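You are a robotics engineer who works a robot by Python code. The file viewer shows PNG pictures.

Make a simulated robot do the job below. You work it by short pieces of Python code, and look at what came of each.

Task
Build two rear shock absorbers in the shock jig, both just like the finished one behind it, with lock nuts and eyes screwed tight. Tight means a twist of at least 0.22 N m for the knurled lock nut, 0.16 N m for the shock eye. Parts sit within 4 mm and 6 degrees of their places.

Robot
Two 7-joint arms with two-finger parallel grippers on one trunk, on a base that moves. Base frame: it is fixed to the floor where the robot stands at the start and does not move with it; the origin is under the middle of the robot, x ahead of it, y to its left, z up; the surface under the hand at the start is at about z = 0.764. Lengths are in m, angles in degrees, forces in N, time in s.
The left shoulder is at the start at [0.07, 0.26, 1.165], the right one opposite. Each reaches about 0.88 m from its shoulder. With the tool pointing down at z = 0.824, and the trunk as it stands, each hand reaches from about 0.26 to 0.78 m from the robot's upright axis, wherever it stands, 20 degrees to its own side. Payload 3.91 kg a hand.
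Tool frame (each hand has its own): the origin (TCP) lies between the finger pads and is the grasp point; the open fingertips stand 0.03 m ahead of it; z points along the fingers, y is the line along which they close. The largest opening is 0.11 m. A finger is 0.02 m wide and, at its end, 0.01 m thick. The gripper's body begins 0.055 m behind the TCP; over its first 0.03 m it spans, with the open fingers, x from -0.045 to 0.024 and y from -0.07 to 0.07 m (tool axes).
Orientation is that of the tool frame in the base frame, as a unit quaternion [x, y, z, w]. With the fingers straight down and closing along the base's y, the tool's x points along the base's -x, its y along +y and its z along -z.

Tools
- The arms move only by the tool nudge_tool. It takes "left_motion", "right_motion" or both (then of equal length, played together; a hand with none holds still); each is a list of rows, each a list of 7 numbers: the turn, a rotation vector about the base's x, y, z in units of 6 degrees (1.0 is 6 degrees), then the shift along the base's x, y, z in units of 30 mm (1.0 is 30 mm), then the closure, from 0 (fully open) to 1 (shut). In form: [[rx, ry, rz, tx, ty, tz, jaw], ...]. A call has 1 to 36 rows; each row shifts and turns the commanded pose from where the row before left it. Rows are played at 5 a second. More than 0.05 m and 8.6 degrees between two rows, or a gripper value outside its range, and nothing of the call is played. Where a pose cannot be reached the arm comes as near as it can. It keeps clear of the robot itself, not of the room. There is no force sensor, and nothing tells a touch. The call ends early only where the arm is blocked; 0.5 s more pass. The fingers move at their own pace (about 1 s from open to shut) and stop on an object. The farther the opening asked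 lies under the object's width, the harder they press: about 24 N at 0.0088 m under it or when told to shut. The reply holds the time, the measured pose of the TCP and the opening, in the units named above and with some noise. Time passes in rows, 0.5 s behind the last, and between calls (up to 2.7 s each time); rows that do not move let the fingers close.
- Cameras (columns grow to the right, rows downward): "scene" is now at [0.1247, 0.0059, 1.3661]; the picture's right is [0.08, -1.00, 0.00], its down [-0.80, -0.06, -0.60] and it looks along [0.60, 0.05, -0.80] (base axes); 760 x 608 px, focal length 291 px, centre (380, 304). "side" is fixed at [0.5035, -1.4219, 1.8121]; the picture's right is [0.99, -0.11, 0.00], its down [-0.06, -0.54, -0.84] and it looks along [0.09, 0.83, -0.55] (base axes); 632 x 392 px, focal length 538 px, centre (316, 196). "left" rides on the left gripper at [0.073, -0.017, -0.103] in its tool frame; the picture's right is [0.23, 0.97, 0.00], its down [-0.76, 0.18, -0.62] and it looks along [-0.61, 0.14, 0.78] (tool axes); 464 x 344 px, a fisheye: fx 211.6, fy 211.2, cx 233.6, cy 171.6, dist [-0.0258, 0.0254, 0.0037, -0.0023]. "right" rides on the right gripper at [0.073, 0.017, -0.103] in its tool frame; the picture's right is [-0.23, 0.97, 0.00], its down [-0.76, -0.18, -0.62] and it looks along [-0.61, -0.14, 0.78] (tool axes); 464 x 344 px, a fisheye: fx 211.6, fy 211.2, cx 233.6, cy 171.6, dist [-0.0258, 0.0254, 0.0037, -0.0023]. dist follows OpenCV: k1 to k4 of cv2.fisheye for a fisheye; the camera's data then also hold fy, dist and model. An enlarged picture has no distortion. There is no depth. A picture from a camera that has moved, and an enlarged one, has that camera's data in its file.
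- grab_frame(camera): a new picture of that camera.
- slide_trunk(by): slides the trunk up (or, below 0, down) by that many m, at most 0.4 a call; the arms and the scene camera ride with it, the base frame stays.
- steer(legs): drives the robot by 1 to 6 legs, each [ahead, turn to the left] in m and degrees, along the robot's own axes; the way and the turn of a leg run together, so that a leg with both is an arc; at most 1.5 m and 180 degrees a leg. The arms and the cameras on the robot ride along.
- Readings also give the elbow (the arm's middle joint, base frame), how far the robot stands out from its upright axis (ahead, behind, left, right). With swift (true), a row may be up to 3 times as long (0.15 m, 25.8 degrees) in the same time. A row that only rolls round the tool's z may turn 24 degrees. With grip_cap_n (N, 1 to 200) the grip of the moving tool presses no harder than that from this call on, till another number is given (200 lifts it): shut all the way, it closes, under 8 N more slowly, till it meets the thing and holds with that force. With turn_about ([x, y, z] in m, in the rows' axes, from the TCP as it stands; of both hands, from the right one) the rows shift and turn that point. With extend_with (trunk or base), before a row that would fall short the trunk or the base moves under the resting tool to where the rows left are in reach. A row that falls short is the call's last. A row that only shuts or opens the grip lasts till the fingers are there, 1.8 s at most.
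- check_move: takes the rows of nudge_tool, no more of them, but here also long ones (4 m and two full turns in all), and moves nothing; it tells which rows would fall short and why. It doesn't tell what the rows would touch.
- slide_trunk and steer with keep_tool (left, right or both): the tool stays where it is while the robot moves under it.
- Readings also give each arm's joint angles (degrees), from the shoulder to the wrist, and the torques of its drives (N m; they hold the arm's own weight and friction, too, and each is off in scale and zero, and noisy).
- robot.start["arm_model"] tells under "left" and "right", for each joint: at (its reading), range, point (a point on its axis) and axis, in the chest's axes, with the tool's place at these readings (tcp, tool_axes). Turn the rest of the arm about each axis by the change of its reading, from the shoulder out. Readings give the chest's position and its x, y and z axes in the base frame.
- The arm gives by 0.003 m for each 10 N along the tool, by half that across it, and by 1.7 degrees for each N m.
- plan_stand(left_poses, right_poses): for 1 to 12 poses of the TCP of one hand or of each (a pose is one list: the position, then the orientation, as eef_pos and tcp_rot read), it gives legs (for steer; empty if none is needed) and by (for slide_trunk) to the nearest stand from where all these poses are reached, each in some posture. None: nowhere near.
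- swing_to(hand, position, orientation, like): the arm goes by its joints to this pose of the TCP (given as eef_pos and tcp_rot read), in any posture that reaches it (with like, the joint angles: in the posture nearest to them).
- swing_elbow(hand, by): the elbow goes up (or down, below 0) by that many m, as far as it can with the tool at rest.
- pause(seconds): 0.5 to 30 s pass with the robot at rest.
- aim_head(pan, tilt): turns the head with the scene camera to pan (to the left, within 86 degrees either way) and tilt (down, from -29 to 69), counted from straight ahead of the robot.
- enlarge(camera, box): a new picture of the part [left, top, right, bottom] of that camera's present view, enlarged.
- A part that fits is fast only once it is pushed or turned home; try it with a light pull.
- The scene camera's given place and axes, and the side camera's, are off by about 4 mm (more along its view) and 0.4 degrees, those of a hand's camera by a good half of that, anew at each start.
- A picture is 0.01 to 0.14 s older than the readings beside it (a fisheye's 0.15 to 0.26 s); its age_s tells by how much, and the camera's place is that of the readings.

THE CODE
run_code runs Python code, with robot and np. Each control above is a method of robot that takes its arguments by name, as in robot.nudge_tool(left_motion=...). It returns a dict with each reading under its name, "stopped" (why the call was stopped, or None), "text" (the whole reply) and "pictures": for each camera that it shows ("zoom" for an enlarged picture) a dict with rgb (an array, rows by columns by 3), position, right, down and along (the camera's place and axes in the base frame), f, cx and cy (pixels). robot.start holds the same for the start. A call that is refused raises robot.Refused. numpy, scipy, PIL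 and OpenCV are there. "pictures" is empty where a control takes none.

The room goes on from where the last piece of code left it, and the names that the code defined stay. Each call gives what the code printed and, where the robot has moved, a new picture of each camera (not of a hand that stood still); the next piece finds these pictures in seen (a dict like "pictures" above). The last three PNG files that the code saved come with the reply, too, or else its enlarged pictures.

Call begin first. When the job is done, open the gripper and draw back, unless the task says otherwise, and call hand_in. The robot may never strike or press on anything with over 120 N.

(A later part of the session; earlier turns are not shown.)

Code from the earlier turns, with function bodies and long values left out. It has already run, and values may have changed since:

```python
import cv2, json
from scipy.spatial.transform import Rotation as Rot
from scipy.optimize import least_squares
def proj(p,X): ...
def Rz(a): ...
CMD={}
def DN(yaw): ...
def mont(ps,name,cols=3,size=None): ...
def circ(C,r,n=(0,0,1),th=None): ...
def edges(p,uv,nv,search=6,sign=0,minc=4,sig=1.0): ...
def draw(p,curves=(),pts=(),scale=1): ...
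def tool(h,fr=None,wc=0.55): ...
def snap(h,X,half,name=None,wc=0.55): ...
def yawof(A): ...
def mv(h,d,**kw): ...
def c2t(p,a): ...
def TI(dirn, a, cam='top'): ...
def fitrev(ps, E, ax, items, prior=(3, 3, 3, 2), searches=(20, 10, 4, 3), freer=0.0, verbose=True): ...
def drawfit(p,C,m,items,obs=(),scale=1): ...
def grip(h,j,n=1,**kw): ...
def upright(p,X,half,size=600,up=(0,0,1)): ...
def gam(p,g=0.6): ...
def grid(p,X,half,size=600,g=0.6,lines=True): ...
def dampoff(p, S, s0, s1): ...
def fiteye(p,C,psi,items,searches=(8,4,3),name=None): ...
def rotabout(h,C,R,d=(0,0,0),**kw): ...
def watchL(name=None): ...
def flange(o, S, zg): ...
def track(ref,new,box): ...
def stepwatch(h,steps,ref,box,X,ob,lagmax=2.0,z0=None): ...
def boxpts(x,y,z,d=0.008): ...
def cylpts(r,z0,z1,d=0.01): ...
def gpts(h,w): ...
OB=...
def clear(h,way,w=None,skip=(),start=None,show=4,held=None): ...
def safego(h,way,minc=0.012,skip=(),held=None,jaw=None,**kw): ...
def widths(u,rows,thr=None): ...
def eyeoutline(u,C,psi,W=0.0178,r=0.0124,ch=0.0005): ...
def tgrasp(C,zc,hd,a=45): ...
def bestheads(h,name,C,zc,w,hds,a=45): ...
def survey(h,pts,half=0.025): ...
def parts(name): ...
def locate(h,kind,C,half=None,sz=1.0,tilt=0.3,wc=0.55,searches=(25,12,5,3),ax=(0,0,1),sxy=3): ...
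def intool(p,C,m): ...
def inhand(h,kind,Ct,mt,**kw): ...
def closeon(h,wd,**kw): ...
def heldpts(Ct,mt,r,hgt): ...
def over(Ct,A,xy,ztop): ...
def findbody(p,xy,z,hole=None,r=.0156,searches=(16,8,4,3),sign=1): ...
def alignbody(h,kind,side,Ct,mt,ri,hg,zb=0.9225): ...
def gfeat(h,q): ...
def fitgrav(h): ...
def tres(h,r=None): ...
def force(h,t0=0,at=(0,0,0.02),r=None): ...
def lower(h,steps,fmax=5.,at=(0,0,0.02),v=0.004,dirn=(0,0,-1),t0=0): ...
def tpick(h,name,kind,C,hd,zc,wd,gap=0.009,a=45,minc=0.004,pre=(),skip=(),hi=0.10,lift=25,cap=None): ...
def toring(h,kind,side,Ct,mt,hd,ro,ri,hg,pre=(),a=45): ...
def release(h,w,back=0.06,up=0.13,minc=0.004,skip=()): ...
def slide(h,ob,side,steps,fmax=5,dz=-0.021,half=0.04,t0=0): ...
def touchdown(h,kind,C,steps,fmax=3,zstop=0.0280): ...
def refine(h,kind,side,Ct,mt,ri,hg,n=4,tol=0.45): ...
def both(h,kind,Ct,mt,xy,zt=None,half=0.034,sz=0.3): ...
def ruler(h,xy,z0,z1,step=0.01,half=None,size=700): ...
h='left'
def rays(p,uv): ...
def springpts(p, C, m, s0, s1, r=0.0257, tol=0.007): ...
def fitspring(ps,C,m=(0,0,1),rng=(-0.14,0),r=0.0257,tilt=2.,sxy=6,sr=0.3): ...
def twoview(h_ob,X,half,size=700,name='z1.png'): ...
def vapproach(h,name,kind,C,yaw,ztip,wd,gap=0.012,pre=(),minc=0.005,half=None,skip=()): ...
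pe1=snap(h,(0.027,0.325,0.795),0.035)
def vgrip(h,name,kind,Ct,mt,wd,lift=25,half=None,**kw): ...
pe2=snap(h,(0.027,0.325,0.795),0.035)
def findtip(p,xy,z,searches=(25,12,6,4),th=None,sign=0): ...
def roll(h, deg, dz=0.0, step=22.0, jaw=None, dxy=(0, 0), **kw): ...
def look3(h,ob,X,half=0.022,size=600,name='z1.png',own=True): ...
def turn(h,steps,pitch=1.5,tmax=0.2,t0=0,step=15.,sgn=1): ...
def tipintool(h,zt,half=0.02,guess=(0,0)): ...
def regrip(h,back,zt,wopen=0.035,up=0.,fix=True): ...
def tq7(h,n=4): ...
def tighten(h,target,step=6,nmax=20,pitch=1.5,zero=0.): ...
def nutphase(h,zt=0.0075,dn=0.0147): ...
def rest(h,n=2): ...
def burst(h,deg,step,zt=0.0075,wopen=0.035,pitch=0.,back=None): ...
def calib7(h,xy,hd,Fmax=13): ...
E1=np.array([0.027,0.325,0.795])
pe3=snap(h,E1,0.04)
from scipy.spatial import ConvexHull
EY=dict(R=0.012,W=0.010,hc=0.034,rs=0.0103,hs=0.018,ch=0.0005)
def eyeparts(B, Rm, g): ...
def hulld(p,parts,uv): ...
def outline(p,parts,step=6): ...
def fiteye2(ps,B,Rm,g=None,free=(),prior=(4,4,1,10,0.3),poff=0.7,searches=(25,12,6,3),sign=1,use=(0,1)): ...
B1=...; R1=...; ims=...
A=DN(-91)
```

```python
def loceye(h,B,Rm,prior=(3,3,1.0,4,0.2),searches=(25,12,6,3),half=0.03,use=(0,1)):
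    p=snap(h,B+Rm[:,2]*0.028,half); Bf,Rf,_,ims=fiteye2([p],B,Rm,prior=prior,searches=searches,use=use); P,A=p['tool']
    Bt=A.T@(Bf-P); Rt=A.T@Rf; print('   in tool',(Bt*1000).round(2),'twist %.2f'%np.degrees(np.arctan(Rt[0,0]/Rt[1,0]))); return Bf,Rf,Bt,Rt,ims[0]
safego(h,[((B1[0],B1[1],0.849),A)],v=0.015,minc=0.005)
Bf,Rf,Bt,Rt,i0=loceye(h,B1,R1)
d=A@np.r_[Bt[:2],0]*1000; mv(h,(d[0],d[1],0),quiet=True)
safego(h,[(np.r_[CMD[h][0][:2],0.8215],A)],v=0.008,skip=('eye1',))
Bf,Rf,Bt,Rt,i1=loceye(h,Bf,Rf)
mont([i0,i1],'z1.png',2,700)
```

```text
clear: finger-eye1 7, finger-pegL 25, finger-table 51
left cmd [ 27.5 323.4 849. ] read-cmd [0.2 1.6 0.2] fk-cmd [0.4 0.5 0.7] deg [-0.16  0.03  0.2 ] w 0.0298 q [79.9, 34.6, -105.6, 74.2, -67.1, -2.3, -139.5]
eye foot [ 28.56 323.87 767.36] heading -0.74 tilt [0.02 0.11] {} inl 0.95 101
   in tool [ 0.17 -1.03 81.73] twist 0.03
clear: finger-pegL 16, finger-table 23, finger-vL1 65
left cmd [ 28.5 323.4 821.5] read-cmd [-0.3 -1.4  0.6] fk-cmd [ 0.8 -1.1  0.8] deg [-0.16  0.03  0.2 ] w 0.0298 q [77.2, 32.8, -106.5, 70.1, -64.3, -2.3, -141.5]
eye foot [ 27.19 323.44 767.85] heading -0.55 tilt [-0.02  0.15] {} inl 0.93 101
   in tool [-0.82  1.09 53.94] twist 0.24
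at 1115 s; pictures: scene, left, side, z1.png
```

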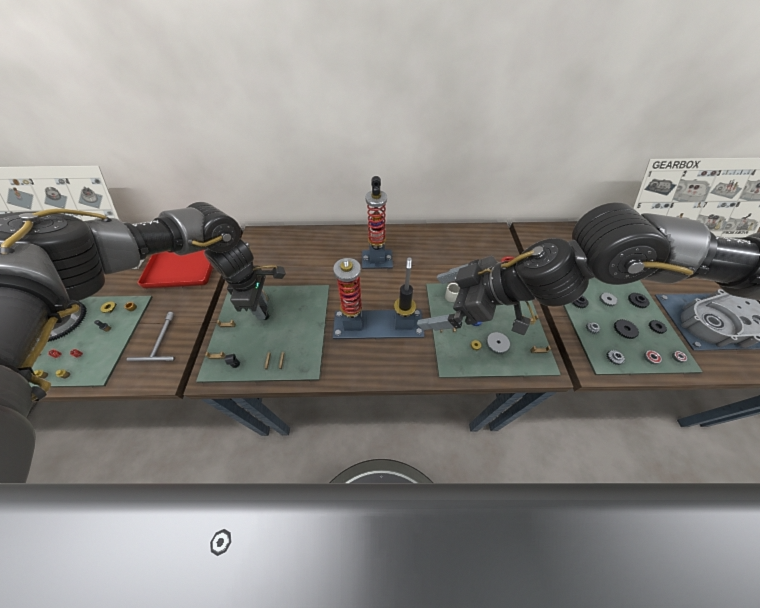

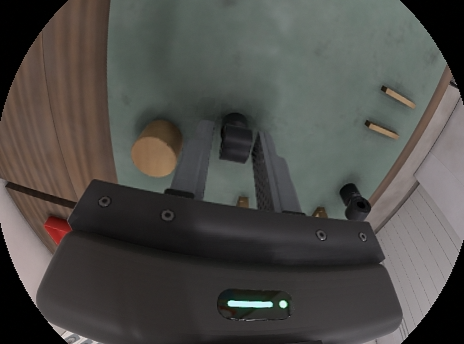

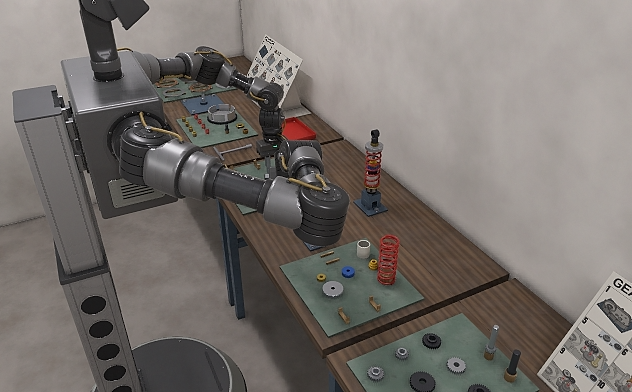

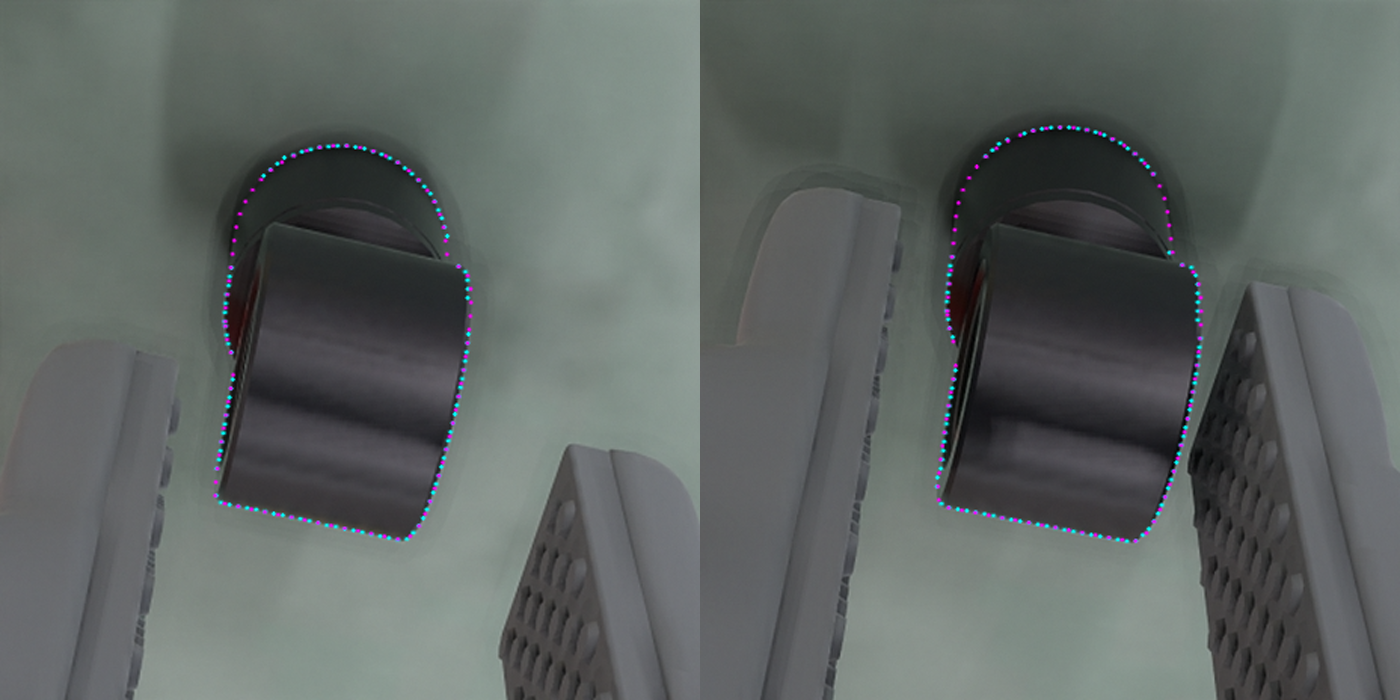

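```python
d=A@np.r_[Bt[:2],0]*1000*0.7; mv(h,(d[0],d[1],0),quiet=True)
Bf,Rf,Bt,Rt,i1=loceye(h,Bf,Rf,searches=(16,8,4,3))
if np.linalg.norm(Bt[:2])>0.0005: d=A@np.r_[Bt[:2],0]*1000*0.7; mv(h,(d[0],d[1],0),quiet=True)
closeon(h,0.018); mv(h,(0,0,30),v=0.008); OB.pop('eye1')
P,A=tool(h); Bf,Rf,Bt,Rt,i2=loceye(h,P+A@(Bt*[0,0,1]),Rf,prior=(1.5,1.5,0.7,1,1.0),searches=(12,6,3))
mont([i1,i2],'z1.png',2,700)
```

```text
eye foot [ 27.78 323.97 767.19] heading -0.61 tilt [-0.04  0.18] {} inl 0.91 103
   in tool [-0.05  0.39 54.29] twist 0.20
left width 0.0226
left width 0.018
left cmd [ 27.7 323.9 851.5] read-cmd [0.  0.3 0.6] fk-cmd [0.5 0.6 1. ] deg [-0.15  0.03  0.19] w 0.018 q [80.2, 34.7, -105.5, 74.4, -67.5, -2.2, -139.4]
eye foot [ 27.62 323.9  797.52] heading -0.95 tilt [-0.53  0.04] {} inl 0.87 83
   in tool [-0.01  0.03 54.27] twist -0.15
at 1119 s; pictures: scene, left, side, z1.png
```

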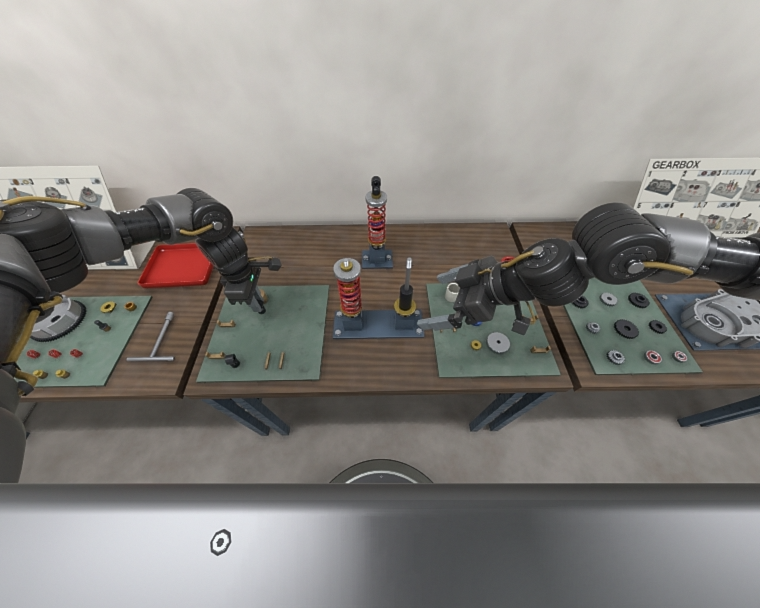

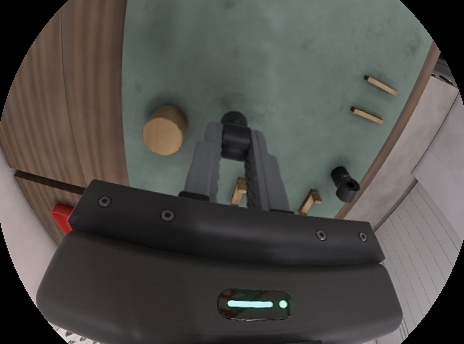

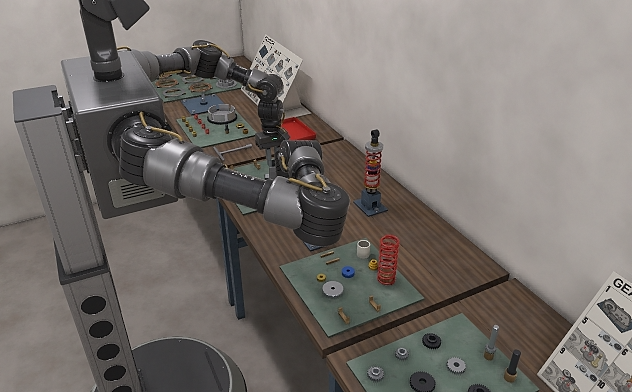

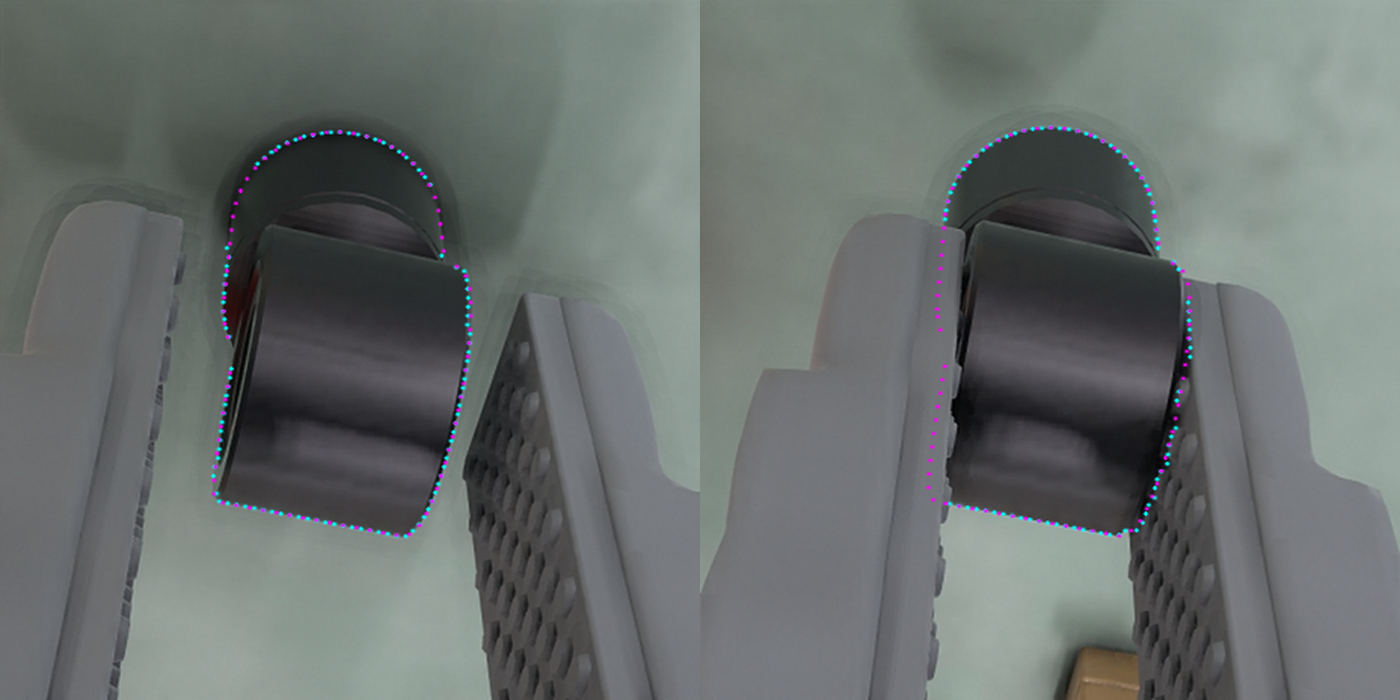

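```python
H=cylpts(0.0125,0.010,0.0543,0.004); P0=CMD[h][0]
safego(h,[(P0+[0,-0.01,0.08],None),((0.01,0.25,1.06),DN(-50)),((0.0,0.15,1.10),DN(0)),((0.001,0.070,1.10),DN(30))],held=H,minc=0.008)
mv(h,(0,0,-15),v=0.005,quiet=True); rest(h,1)
X=np.r_[0.001,0.069,1.025]; look3(h,'right',X,half=0.022)
```

```text
clear: held-rodL 21, held-table 30, finger-pegL 31
left cmd [   1.   70. 1100.] read-cmd [-0.9  1.1  1.7] fk-cmd [0.  0.3 1.1] deg [ 0.12 -0.11 -0.07] w 0.018 q [115.2, 6.5, -114.9, 88.4, -68.8, 25.5, 22.1]
px/mm 13.636363636363638
at 1126 s; pictures: scene, left, side, z1.png
```

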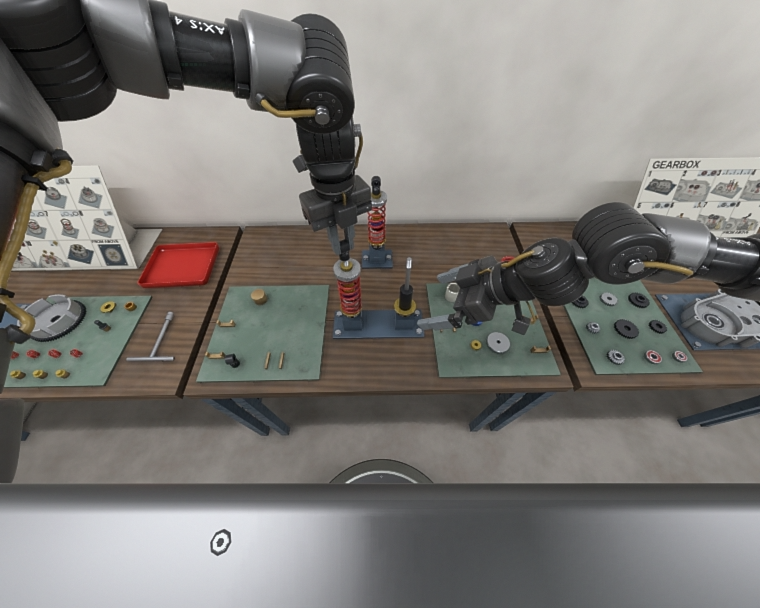

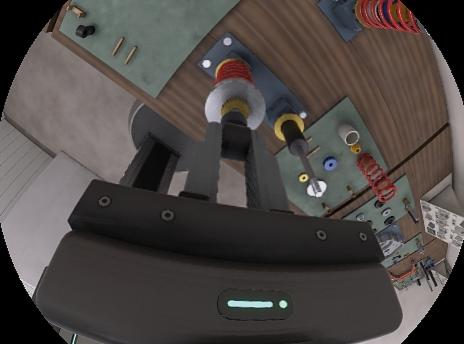

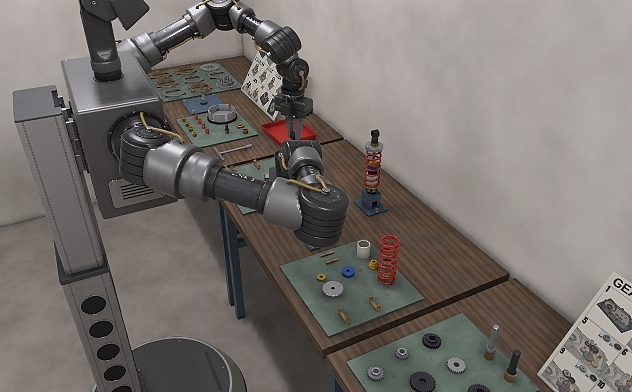

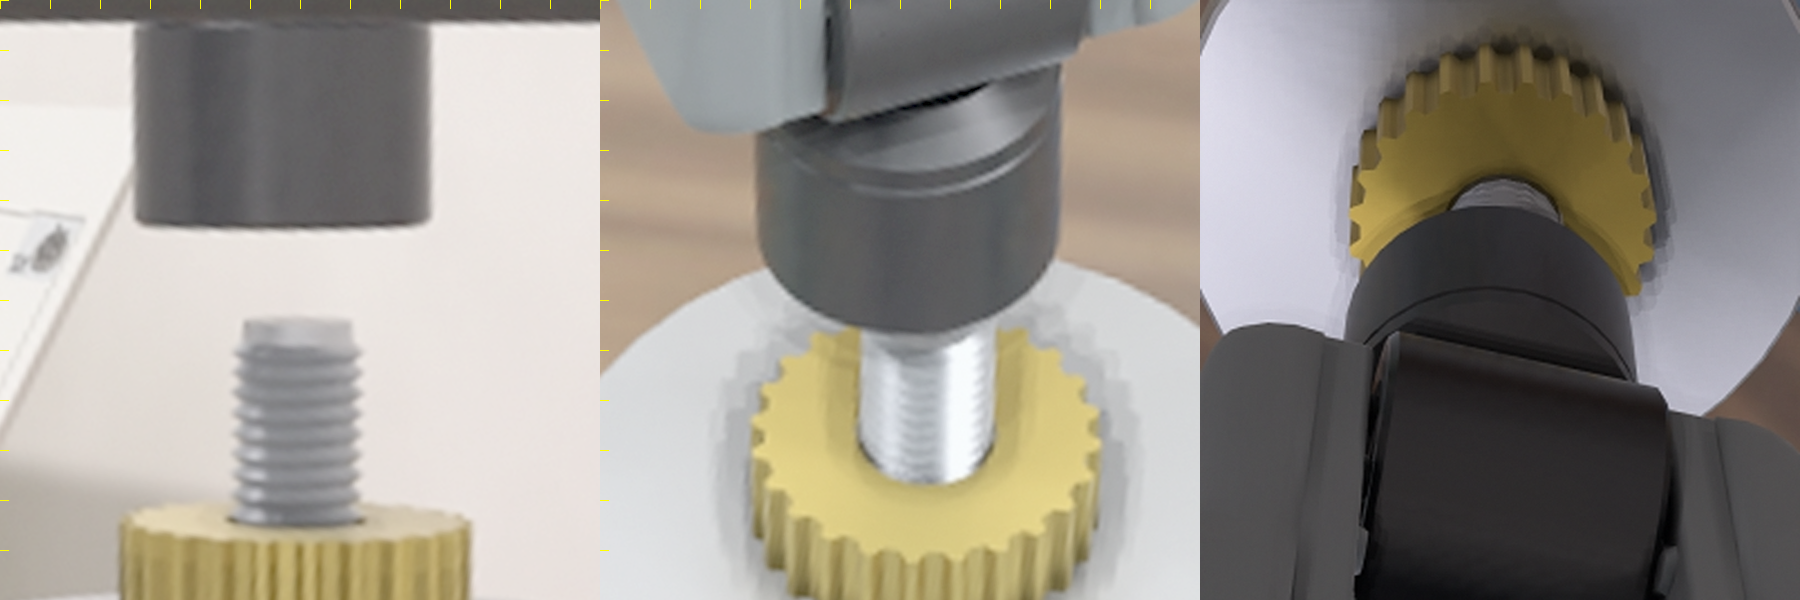

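```python
mv(h,(0.35,-1.6,0),quiet=True); mv(h,(0,0,-5),v=0.004,quiet=True); rest(h,1)
look3(h,'right',X,half=0.022)
```

```text
px/mm 13.636363636363638
at 1128 s; pictures: scene, left, side, z1.png
```

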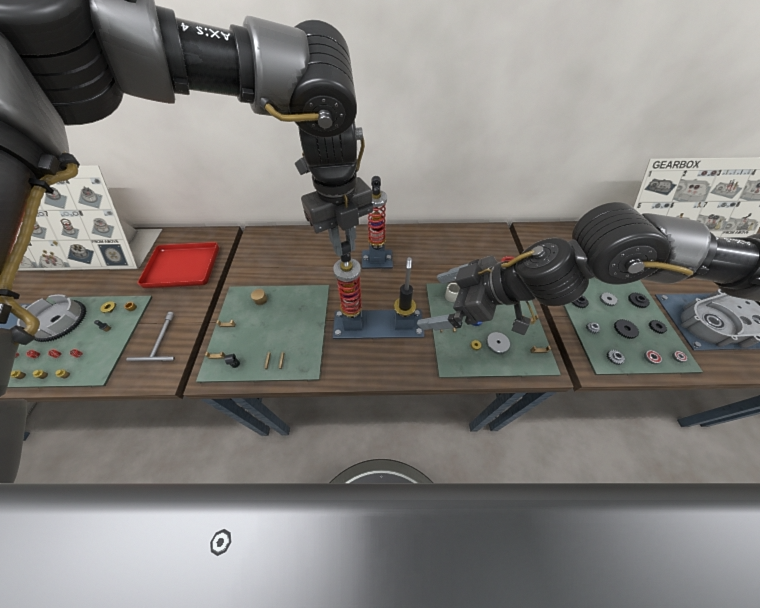

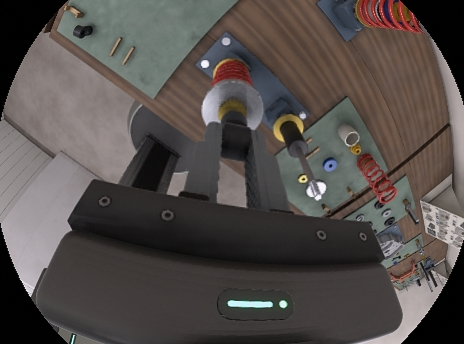

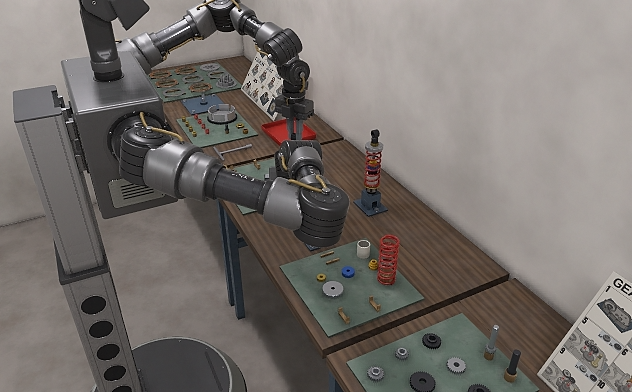

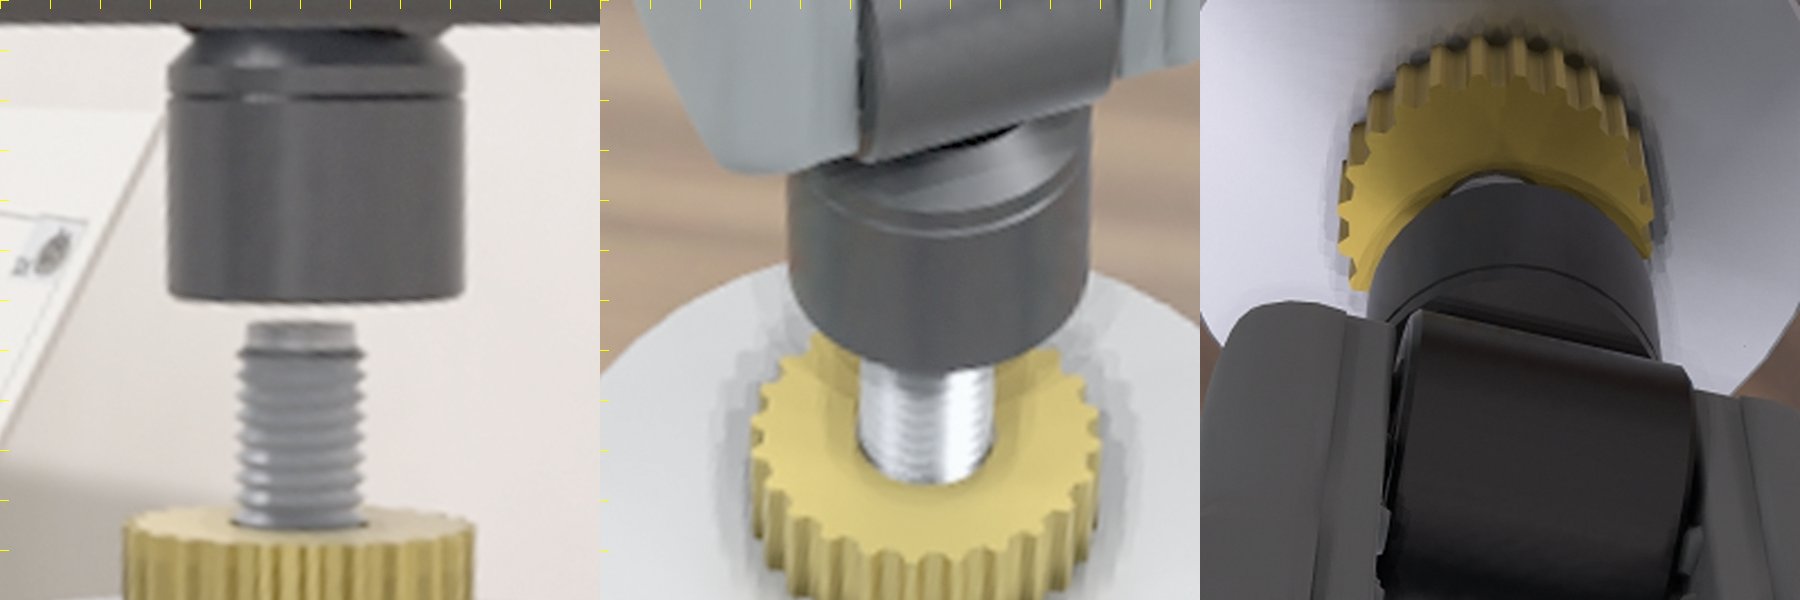

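```python
mv(h,(-0.6,0.35,0),quiet=True); t0=np.mean([tres(h,rest(h,1)) for _ in range(2)],0); t0[6]=0
im0=grid(snap('right',X,0.026),X,0.022,600)
hit=lower(h,[1,1,1,1,1,1,1,1,1,1,1,1,1,1,1,1],fmax=3.5,t0=t0)
look3(h,'right',X-[0,0,0.005],half=0.022); mont([im0],'z2.png')
```

```text
z 1079.1 F [-0.3  0.3  0.7] dz_fk -0.2
z 1078.1 F [-0.5  0.3  0.6] dz_fk -0.2
z 1077.1 F [-0.1  0.3  0.2] dz_fk -0.2
z 1076.1 F [ 0.  -0.2 -0.5] dz_fk 0.8
z 1075.1 F [-0.1  0.3 -0.2] dz_fk -0.2
z 1074.1 F [-0.2  0.2  0.6] dz_fk 0.1
z 1073.1 F [-0.3  0.3  0.7] dz_fk 0.2
z 1072.1 F [-0.4  0.5  0.7] dz_fk 0.1
z 1071.1 F [-0.2  0.2  0.5] dz_fk 0.4
z 1070.1 F [-0.4  1.1 -1.6] dz_fk 0.0
z 1069.1 F [-0.3  1.6  1.2] dz_fk 0.2
z 1068.1 F [-0.4  2.1  5.8] dz_fk 1.9
px/mm 13.636363636363638
at 1137 s; pictures: scene, left, side, z1.png, z2.png
```

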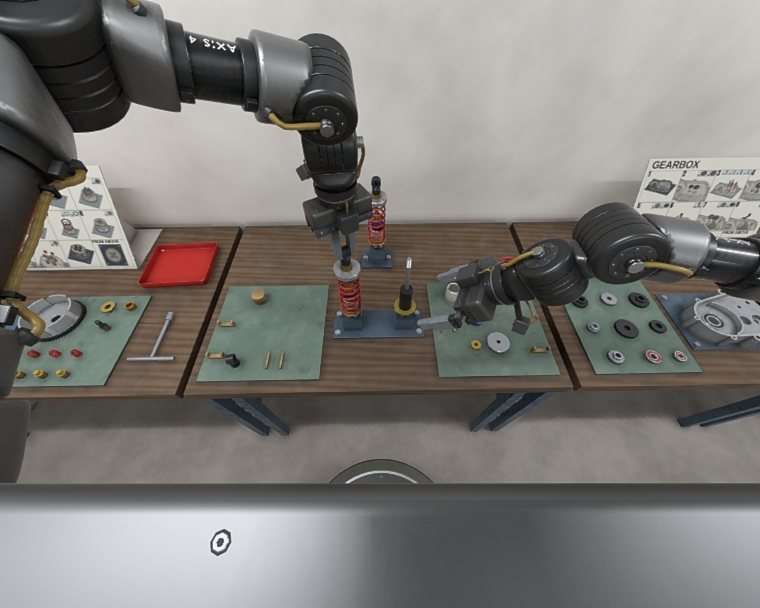

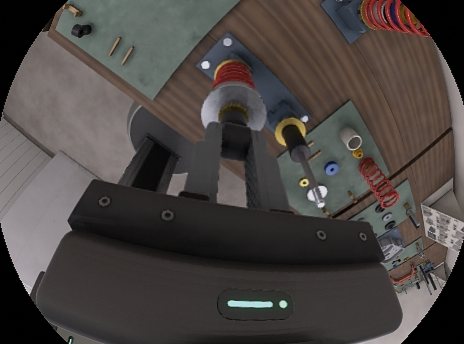

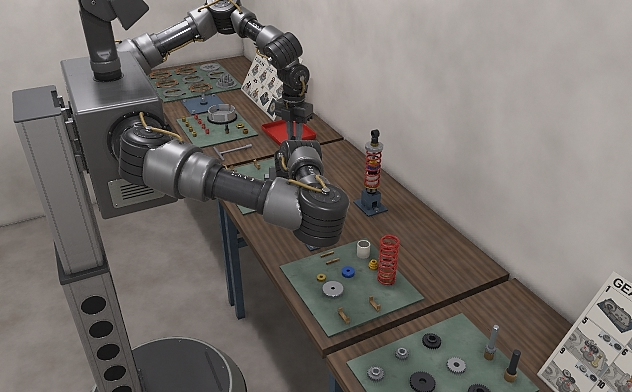

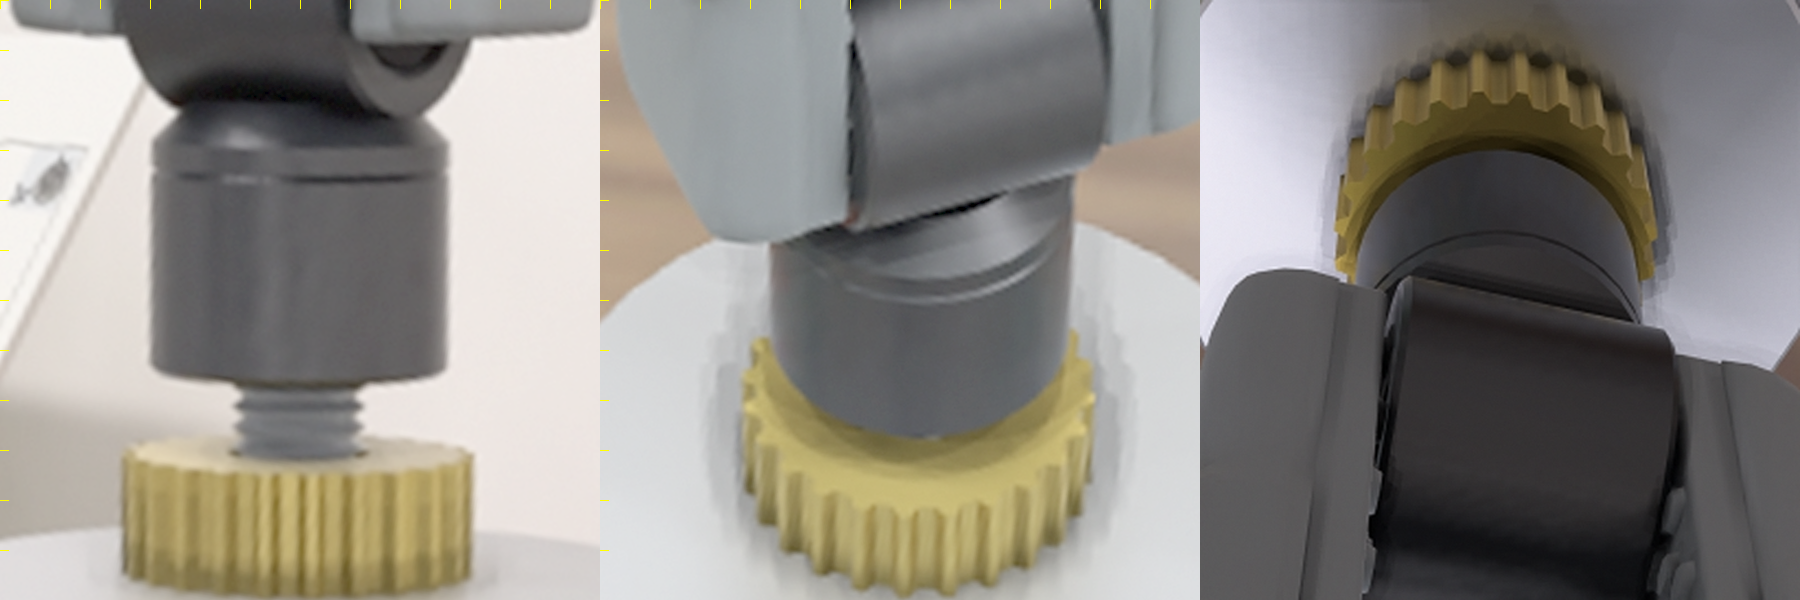

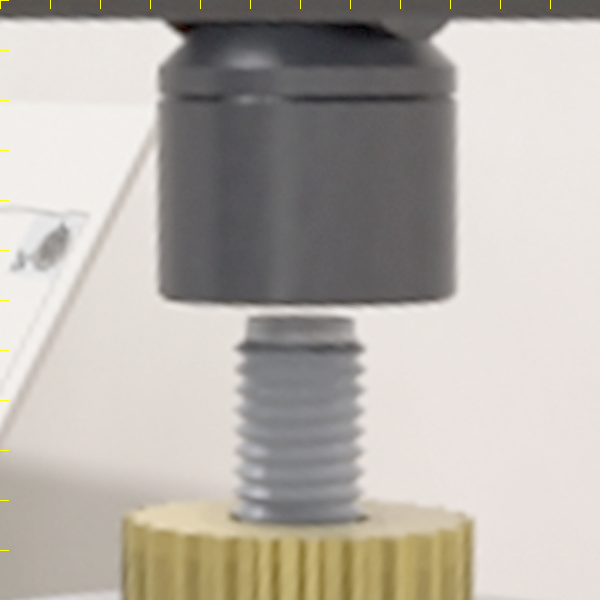

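```python
mv(h,(0,0,0.7),quiet=True); ANG=0
hit=turn(h,[45]*4,t0=t0,tmax=0.12,step=15); ANG+=180
rest(h,1); im0=grid(snap('right',X-[0,0,0.005],0.026),X-[0,0,0.005],0.022,600)
mv(h,(0,0,0.6),quiet=True); grip(h,1-0.038/0.11); roll(h,180,log=False); rest(h)
P,A=tool(h); Re=Rz(yawof(A)+90); Bf,Rf,Bt,Rt,i1=loceye(h,P+A@np.array([0,0,0.054]),Re,prior=(2,2,0.5,4,0.5),use=(0,))
mont([im0,i1,grid(snap('right',X-[0,0,0.005],0.026),X-[0,0,0.005],0.022,600)],'z1.png',3,600)
```

```text
j7 -19.3 z 1068.6 tq -0.017 raw -0.180 F [0.1 3.7 4.1] err [-1.3  0.6  0.7] [ 0.54  0.2  -0.04] w 0.0182
j7 -62.4 z 1068.4 tq -0.037 raw -0.200 F [-0.   1.4  5. ] err [-0.8  0.9  0.7] [ 0.27 -0.21 -0.26] w 0.0182
j7 -106.7 z 1068.3 tq -0.037 raw -0.200 F [-0.   0.7  5.5] err [-1.6  0.6  0.7] [ 0.17 -0.05  0.01] w 0.0182
j7 -149.8 z 1068.1 tq -0.037 raw -0.200 F [-1.2  0.7  5.5] err [-0.5  0.4  1.5] [ 0.2   0.47 -0.07] w 0.0182
left width 0.0375
eye foot [  -0.05   68.18 1013.95] heading 119.83 tilt [ 0.34 -0.67] {} inl 0.86 93
   in tool [-1.17  0.07 54.15] twist -0.44
at 1147 s; pictures: scene, left, side, z1.png
```

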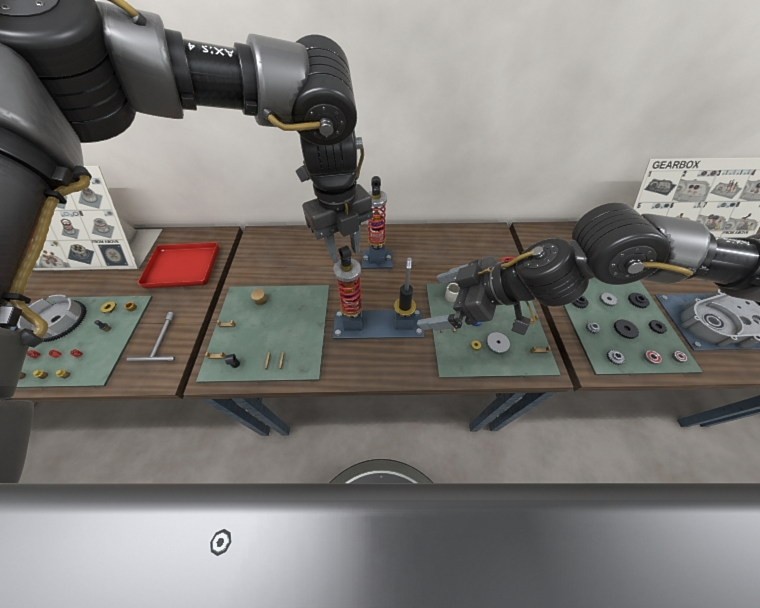

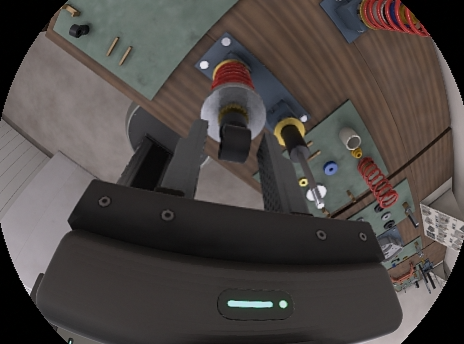

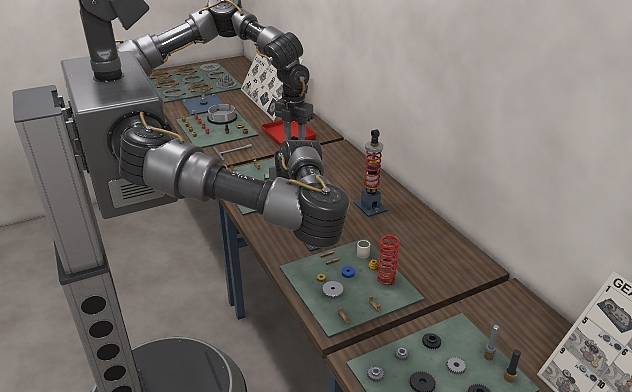

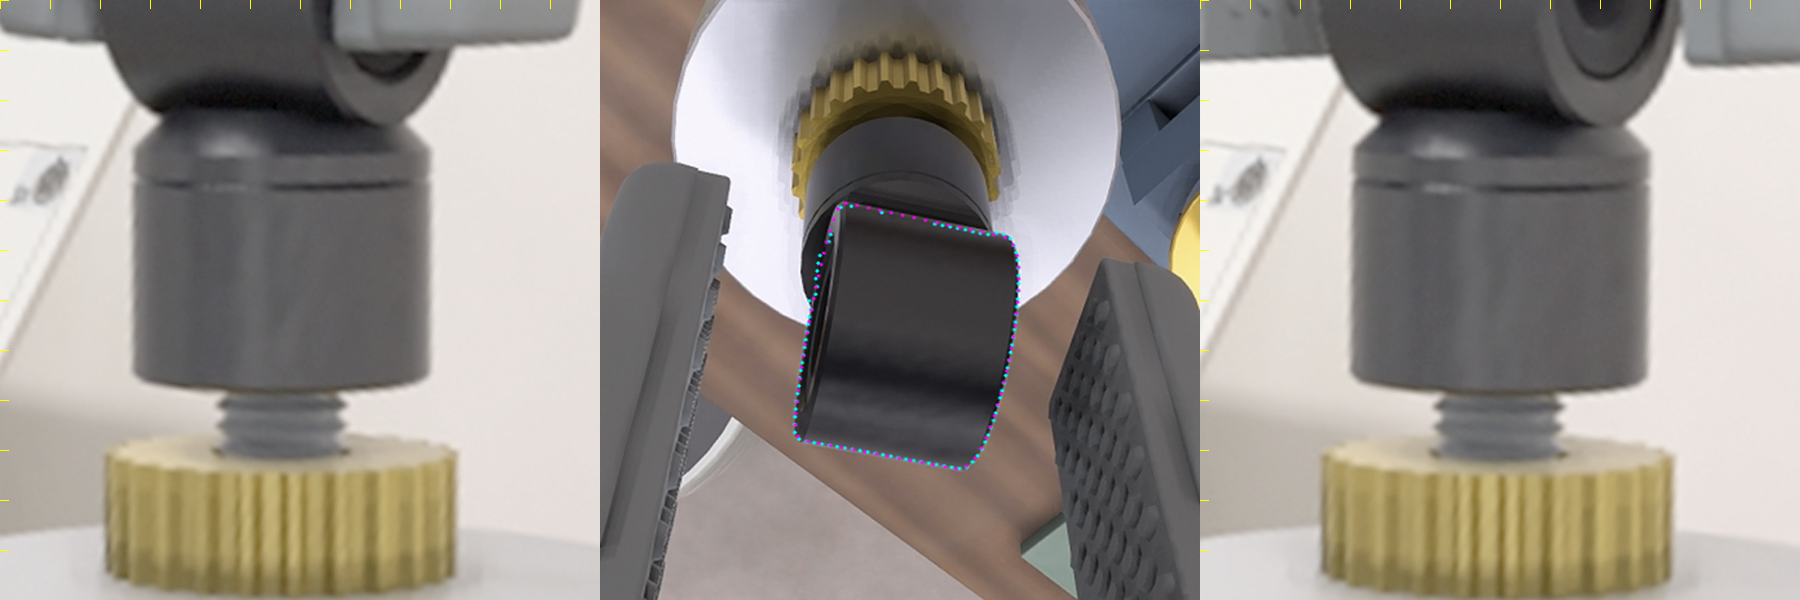

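```python
def eyecentre(h,zf=0.054,gain=0.6):
    P,A=tool(h); Bf,Rf,Bt,Rt,im=loceye(h,P+A@np.array([0,0,zf]),Rz(yawof(A)+90),prior=(2,2,0.5,4,0.5),use=(0,))
    if 0.0006<np.linalg.norm(Bt[:2])<0.004: mv(h,CMD[h][1]@np.r_[Bt[:2],0]*1000*gain,quiet=True,settle=1)
    return Bt,Rt,im
def eyestroke(h,steps,tmax=0.1,back=180,sgn=1):
    global ANG,t0
    eyecentre(h); grip(h,1-0.024/0.11); grip(h,1.0,1); t0=tres(h); t0[6]=0; y0=0
    for s in steps:
        hit=turn(h,[s],t0=t0,tmax=tmax,step=15); ANG+=s
        if hit: return True
    grip(h,1-0.038/0.11); roll(h,back,log=False); rest(h,1); return False
hit=eyestroke(h,[60,60])
for k in range(4):
    if hit: break
    hit=eyestroke(h,[60,60,60])
print(ANG); look3(h,'right',X-[0,0,0.008],half=0.022)
```

```text
eye foot [  -0.08   68.14 1013.9 ] heading 119.80 tilt [ 0.34 -0.67] {} inl 0.88 93
   in tool [-1.22  0.08 54.19] twist -0.47
left width 0.0237
left width 0.0178
j7 -34.7 z 1068.4 tq 0.013 raw -0.150 F [0.1 1.6 0.3] err [-0.1  0.1  0.7] [ 0.72 -0.08  0.06] w 0.0180
j7 -90.8 z 1068.2 tq -0.017 raw -0.180 F [0.5 0.8 2.4] err [ 0.  -0.3  0.7] [ 0.33 -0.06  0.1 ] w 0.0180
left width 0.0376
eye foot [   0.77   66.74 1013.39] heading 179.88 tilt [-0.09 -0.07] {} inl 0.82 84
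   in tool [-1.93  0.75 54.03] twist -0.19
left width 0.0237
left width 0.0179
j7 24.3 z 1067.9 tq 0.013 raw -0.150 F [-2.2  1.8  0.8] err [-1.5  3.3 -1.4] [ 0.17  0.6  -0.07] w 0.0179
j7 -31.6 z 1067.7 tq -0.047 raw -0.210 F [-0.1  3.1  1.3] err [ 1.1  0.2 -2. ] [0.61 0.23 0.17] w 0.0179
j7 -91.7 z 1067.4 tq -0.037 raw -0.200 F [-0.4  1.5  2.1] err [ 1.2  0.3 -1.9] [ 0.36  0.1  -0.06] w 0.0178
left width 0.0381
eye foot [   1.49   66.51 1012.95] heading 179.79 tilt [-0.31 -0.04] {} inl 0.69 89
   in tool [-1.2   0.24 53.75] twist -0.14
left width 0.0239
left width 0.0179
j7 25.8 z 1067.2 tq -0.027 raw -0.190 F [-1.9  1.8  0.4] err [ 0.4  0.1 -2.6] [0.52 0.62 0.19] w 0.0179
j7 -31.1 z 1066.9 tq 0.043 raw -0.120 F [ 0.8  2.  -2.3] err [ 0.6  0.3 -2.5] [0.77 0.03 0.06] w 0.0179
j7 -91.2 z 1066.7 tq -0.017 raw -0.180 F [ 1.2  1.1 -1.8] err [ 0.1  0.7 -2.4] [0.42 0.01 0.04] w 0.0177
left width 0.0379
eye foot [   0.94   65.82 1011.41] heading 179.89 tilt [ 0.1  -0.04] {} inl 0.91 94
   in tool [-1.18 -0.08 54.37] twist -0.10
left width 0.0236
left width 0.0177
j7 25.3 z 1066.4 tq -0.037 raw -0.200 F [-1.8  1.7  5. ] err [-1.1  0.7 -2. ] [ 0.41  0.5  -0.07] w 0.0177
j7 -31.0 z 1066.2 tq 0.013 raw -0.150 F [-0.2  3.   5.5] err [-1.4  0.5 -1.7] [0.77 0.03 0.06] w 0.0180
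j7 -91.3 z 1065.9 tq 0.003 raw -0.160 F [-0.4  3.6  5.8] err [ 0.3 -0.4  0.1] [ 0.36  0.1  -0.22] w 0.0175
left width 0.0381
eye foot [   1.74   64.2  1011.34] heading 179.81 tilt [-0.07 -0.05] {} inl 0.74 89
   in tool [-1.55  0.24 53.49] twist -0.36
left width 0.0238
left width 0.018
j7 24.2 z 1065.7 tq -0.027 raw -0.190 F [-1.7  3.3  3.8] err [-1.4  1.2 -0.7] [ 0.39  0.73 -0.17] w 0.0181
j7 -31.5 z 1065.4 tq -0.027 raw -0.190 F [0.7 3.8 3.4] err [ 0.1  1.3 -1. ] [ 0.62 -0.28  0.06] w 0.0181
j7 -91.2 z 1065.2 tq -0.027 raw -0.190 F [-0.4  2.9  4. ] err [ 0.4  0.8 -1.1] [ 0.26  0.04 -0.31] w 0.0177
left width 0.0382
1020
px/mm 13.636363636363638
at 1193 s; pictures: scene, left, side, z1.png
```

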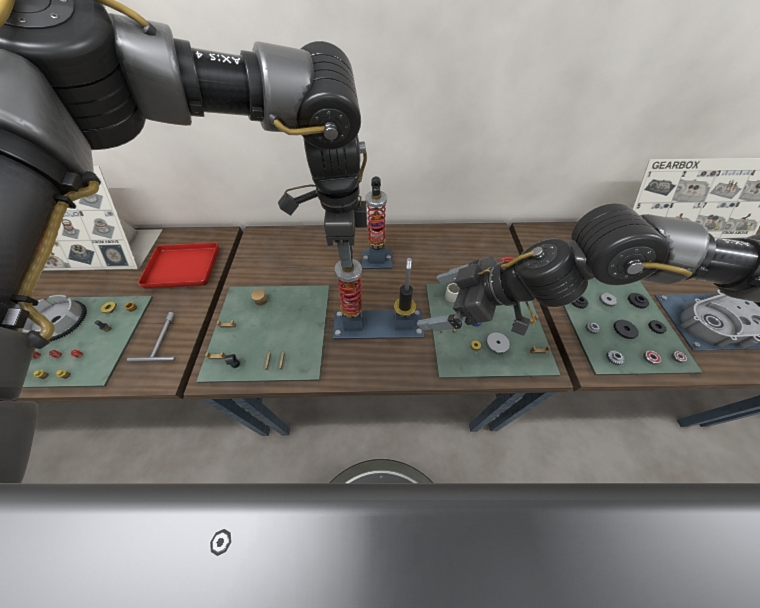

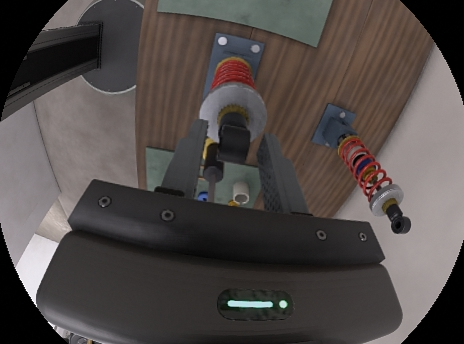

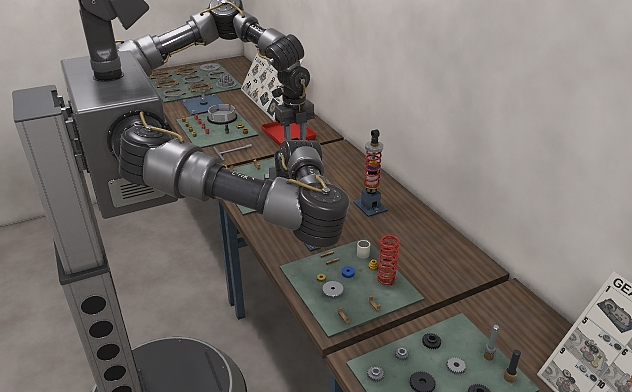

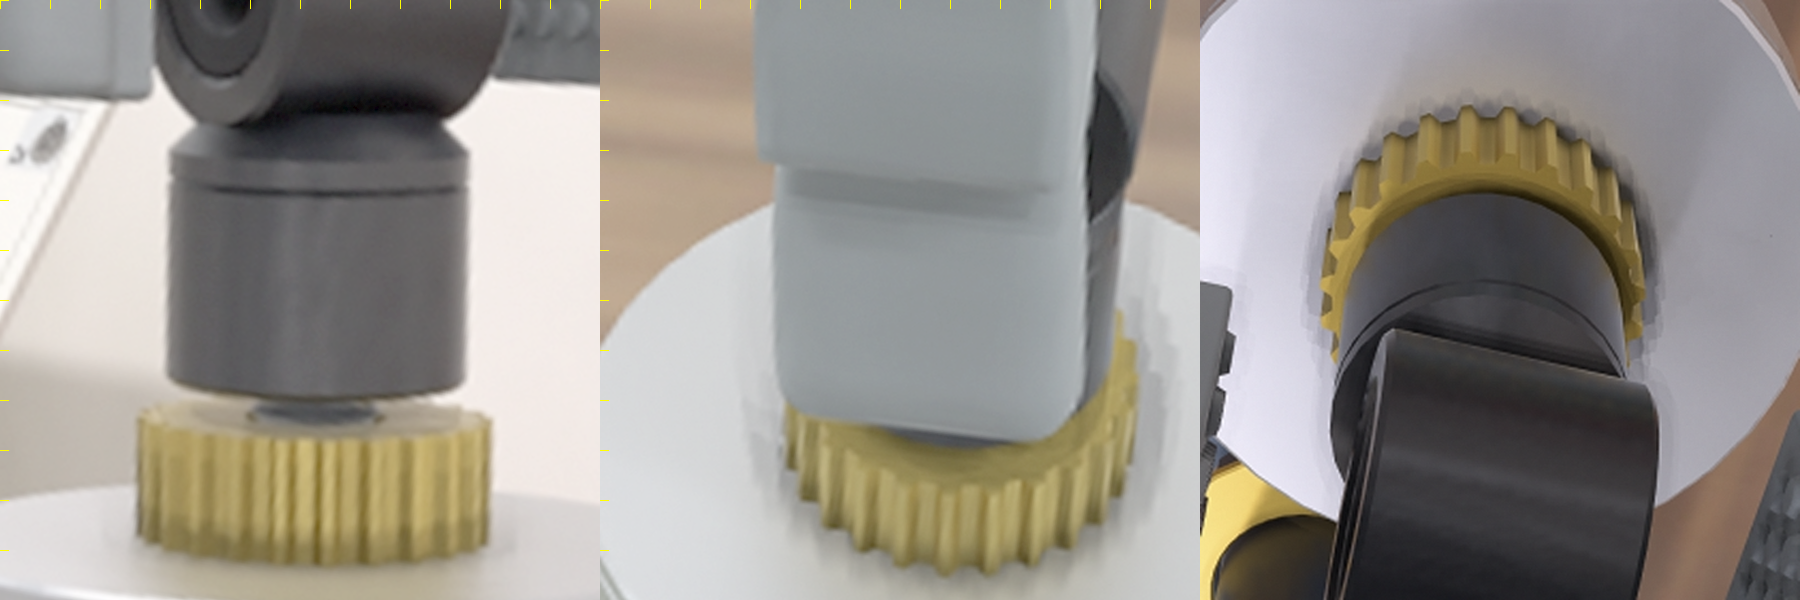

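```python
print(CMD[h][0]*1000)
mv(h,(0,0,1.3),quiet=True); Bt,Rt,im=eyecentre(h,gain=0.)
grip(h,1-0.024/0.11); grip(h,1.0,1); t0=tres(h)
mv(h,(0.8-CMD[h][0][0]*1000,69.3-CMD[h][0][1]*1000,0),v=0.001,quiet=True); print(force(h,t0).round(1))
grip(h,1-0.038/0.11); rest(h,1); Bt,Rt,im=eyecentre(h,gain=0.)
def eyestroke(h,steps,tmax=0.1,back=180):
    global ANG,t0
    grip(h,1-0.024/0.11); grip(h,1.0,1); t0=tres(h); t0[6]=0
    for s in steps:
        hit=turn(h,[s],t0=t0,tmax=tmax,step=15,pitch=1.25); ANG+=s
        if hit: return True
    grip(h,1-0.038/0.11); roll(h,back,log=False); rest(h,1); eyecentre(h,gain=0.); return False
for st in ([60]*3,[60]*3,[30]*6):
    hit=eyestroke(h,st)
    if hit: break
print(ANG); look3(h,'right',X-[0,0,0.008],half=0.022)
```

```text
[   0.7733   64.9097 1065.1706]
eye foot [   1.78   64.13 1011.47] heading 179.79 tilt [ 0.08 -0.03] {} inl 0.91 76
   in tool [-0.98  0.56 53.71] twist -0.33
left width 0.0238
left width 0.0179
[-0.  -3.3 -0.7]
left width 0.0379
eye foot [   1.47   66.81 1011.25] heading -179.94 tilt [ 0.12 -0.08] {} inl 0.90 92
   in tool [-2.29  0.59 53.7 ] twist -0.07
left width 0.024
left width 0.0179
j7 24.9 z 1066.3 tq -0.017 raw -0.180 F [-0.8  2.   0.2] err [-0.4 -1.5 -2.2] [0.42 0.39 0.19] w 0.0179
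j7 -32.2 z 1066.1 tq 0.073 raw -0.090 F [-1.1  1.9  1.3] err [-0.8  1.2 -1.8] [0.51 0.28 0.06] w 0.0179
j7 -91.0 z 1065.8 tq -0.027 raw -0.190 F [-0.5  1.2  4.4] err [-0.5  0.5 -2.4] [ 0.24 -0.12  0.04] w 0.0179
left width 0.0383
eye foot [   1.56   67.42 1010.76] heading 179.84 tilt [ 0.17 -0.06] {} inl 0.92 90
   in tool [-1.72  0.57 53.58] twist -0.32
left width 0.024
left width 0.0178
j7 24.6 z 1065.6 tq -0.037 raw -0.200 F [-1.3  2.1  2.1] err [-1.4  1.3 -2.3] [0.19 0.37 0.19] w 0.0178
j7 -31.8 z 1065.4 tq 0.033 raw -0.130 F [0.4 2.3 1.3] err [ 0.2  0.2 -2.6] [0.67 0.07 0.17] w 0.0178
j7 -91.6 z 1065.2 tq -0.017 raw -0.180 F [0.8 2.1 4.8] err [ 1.   1.  -3.2] [ 0.17 -0.03  0.04] w 0.0178
left width 0.0378
eye foot [   1.33   67.7  1009.82] heading 179.72 tilt [ 0.21 -0.03] {} inl 0.92 95
   in tool [-0.9  -0.04 53.86] twist -0.24
left width 0.0238
left width 0.0178
j7 53.7 z 1065.1 tq 0.033 raw -0.130 F [-0.7 -0.2 -0.2] err [-1.   0.6 -3.6] [ 0.17  0.19 -0.08] w 0.0178
j7 26.1 z 1065.0 tq -0.207 raw -0.370 F [-1.8  2.2  0.3] err [-1.3  0.7 -3.6] [0.31 0.38 0.44] w 0.0178
1440
px/mm 13.636363636363638
at 1220 s; pictures: scene, left, side, z1.png
```

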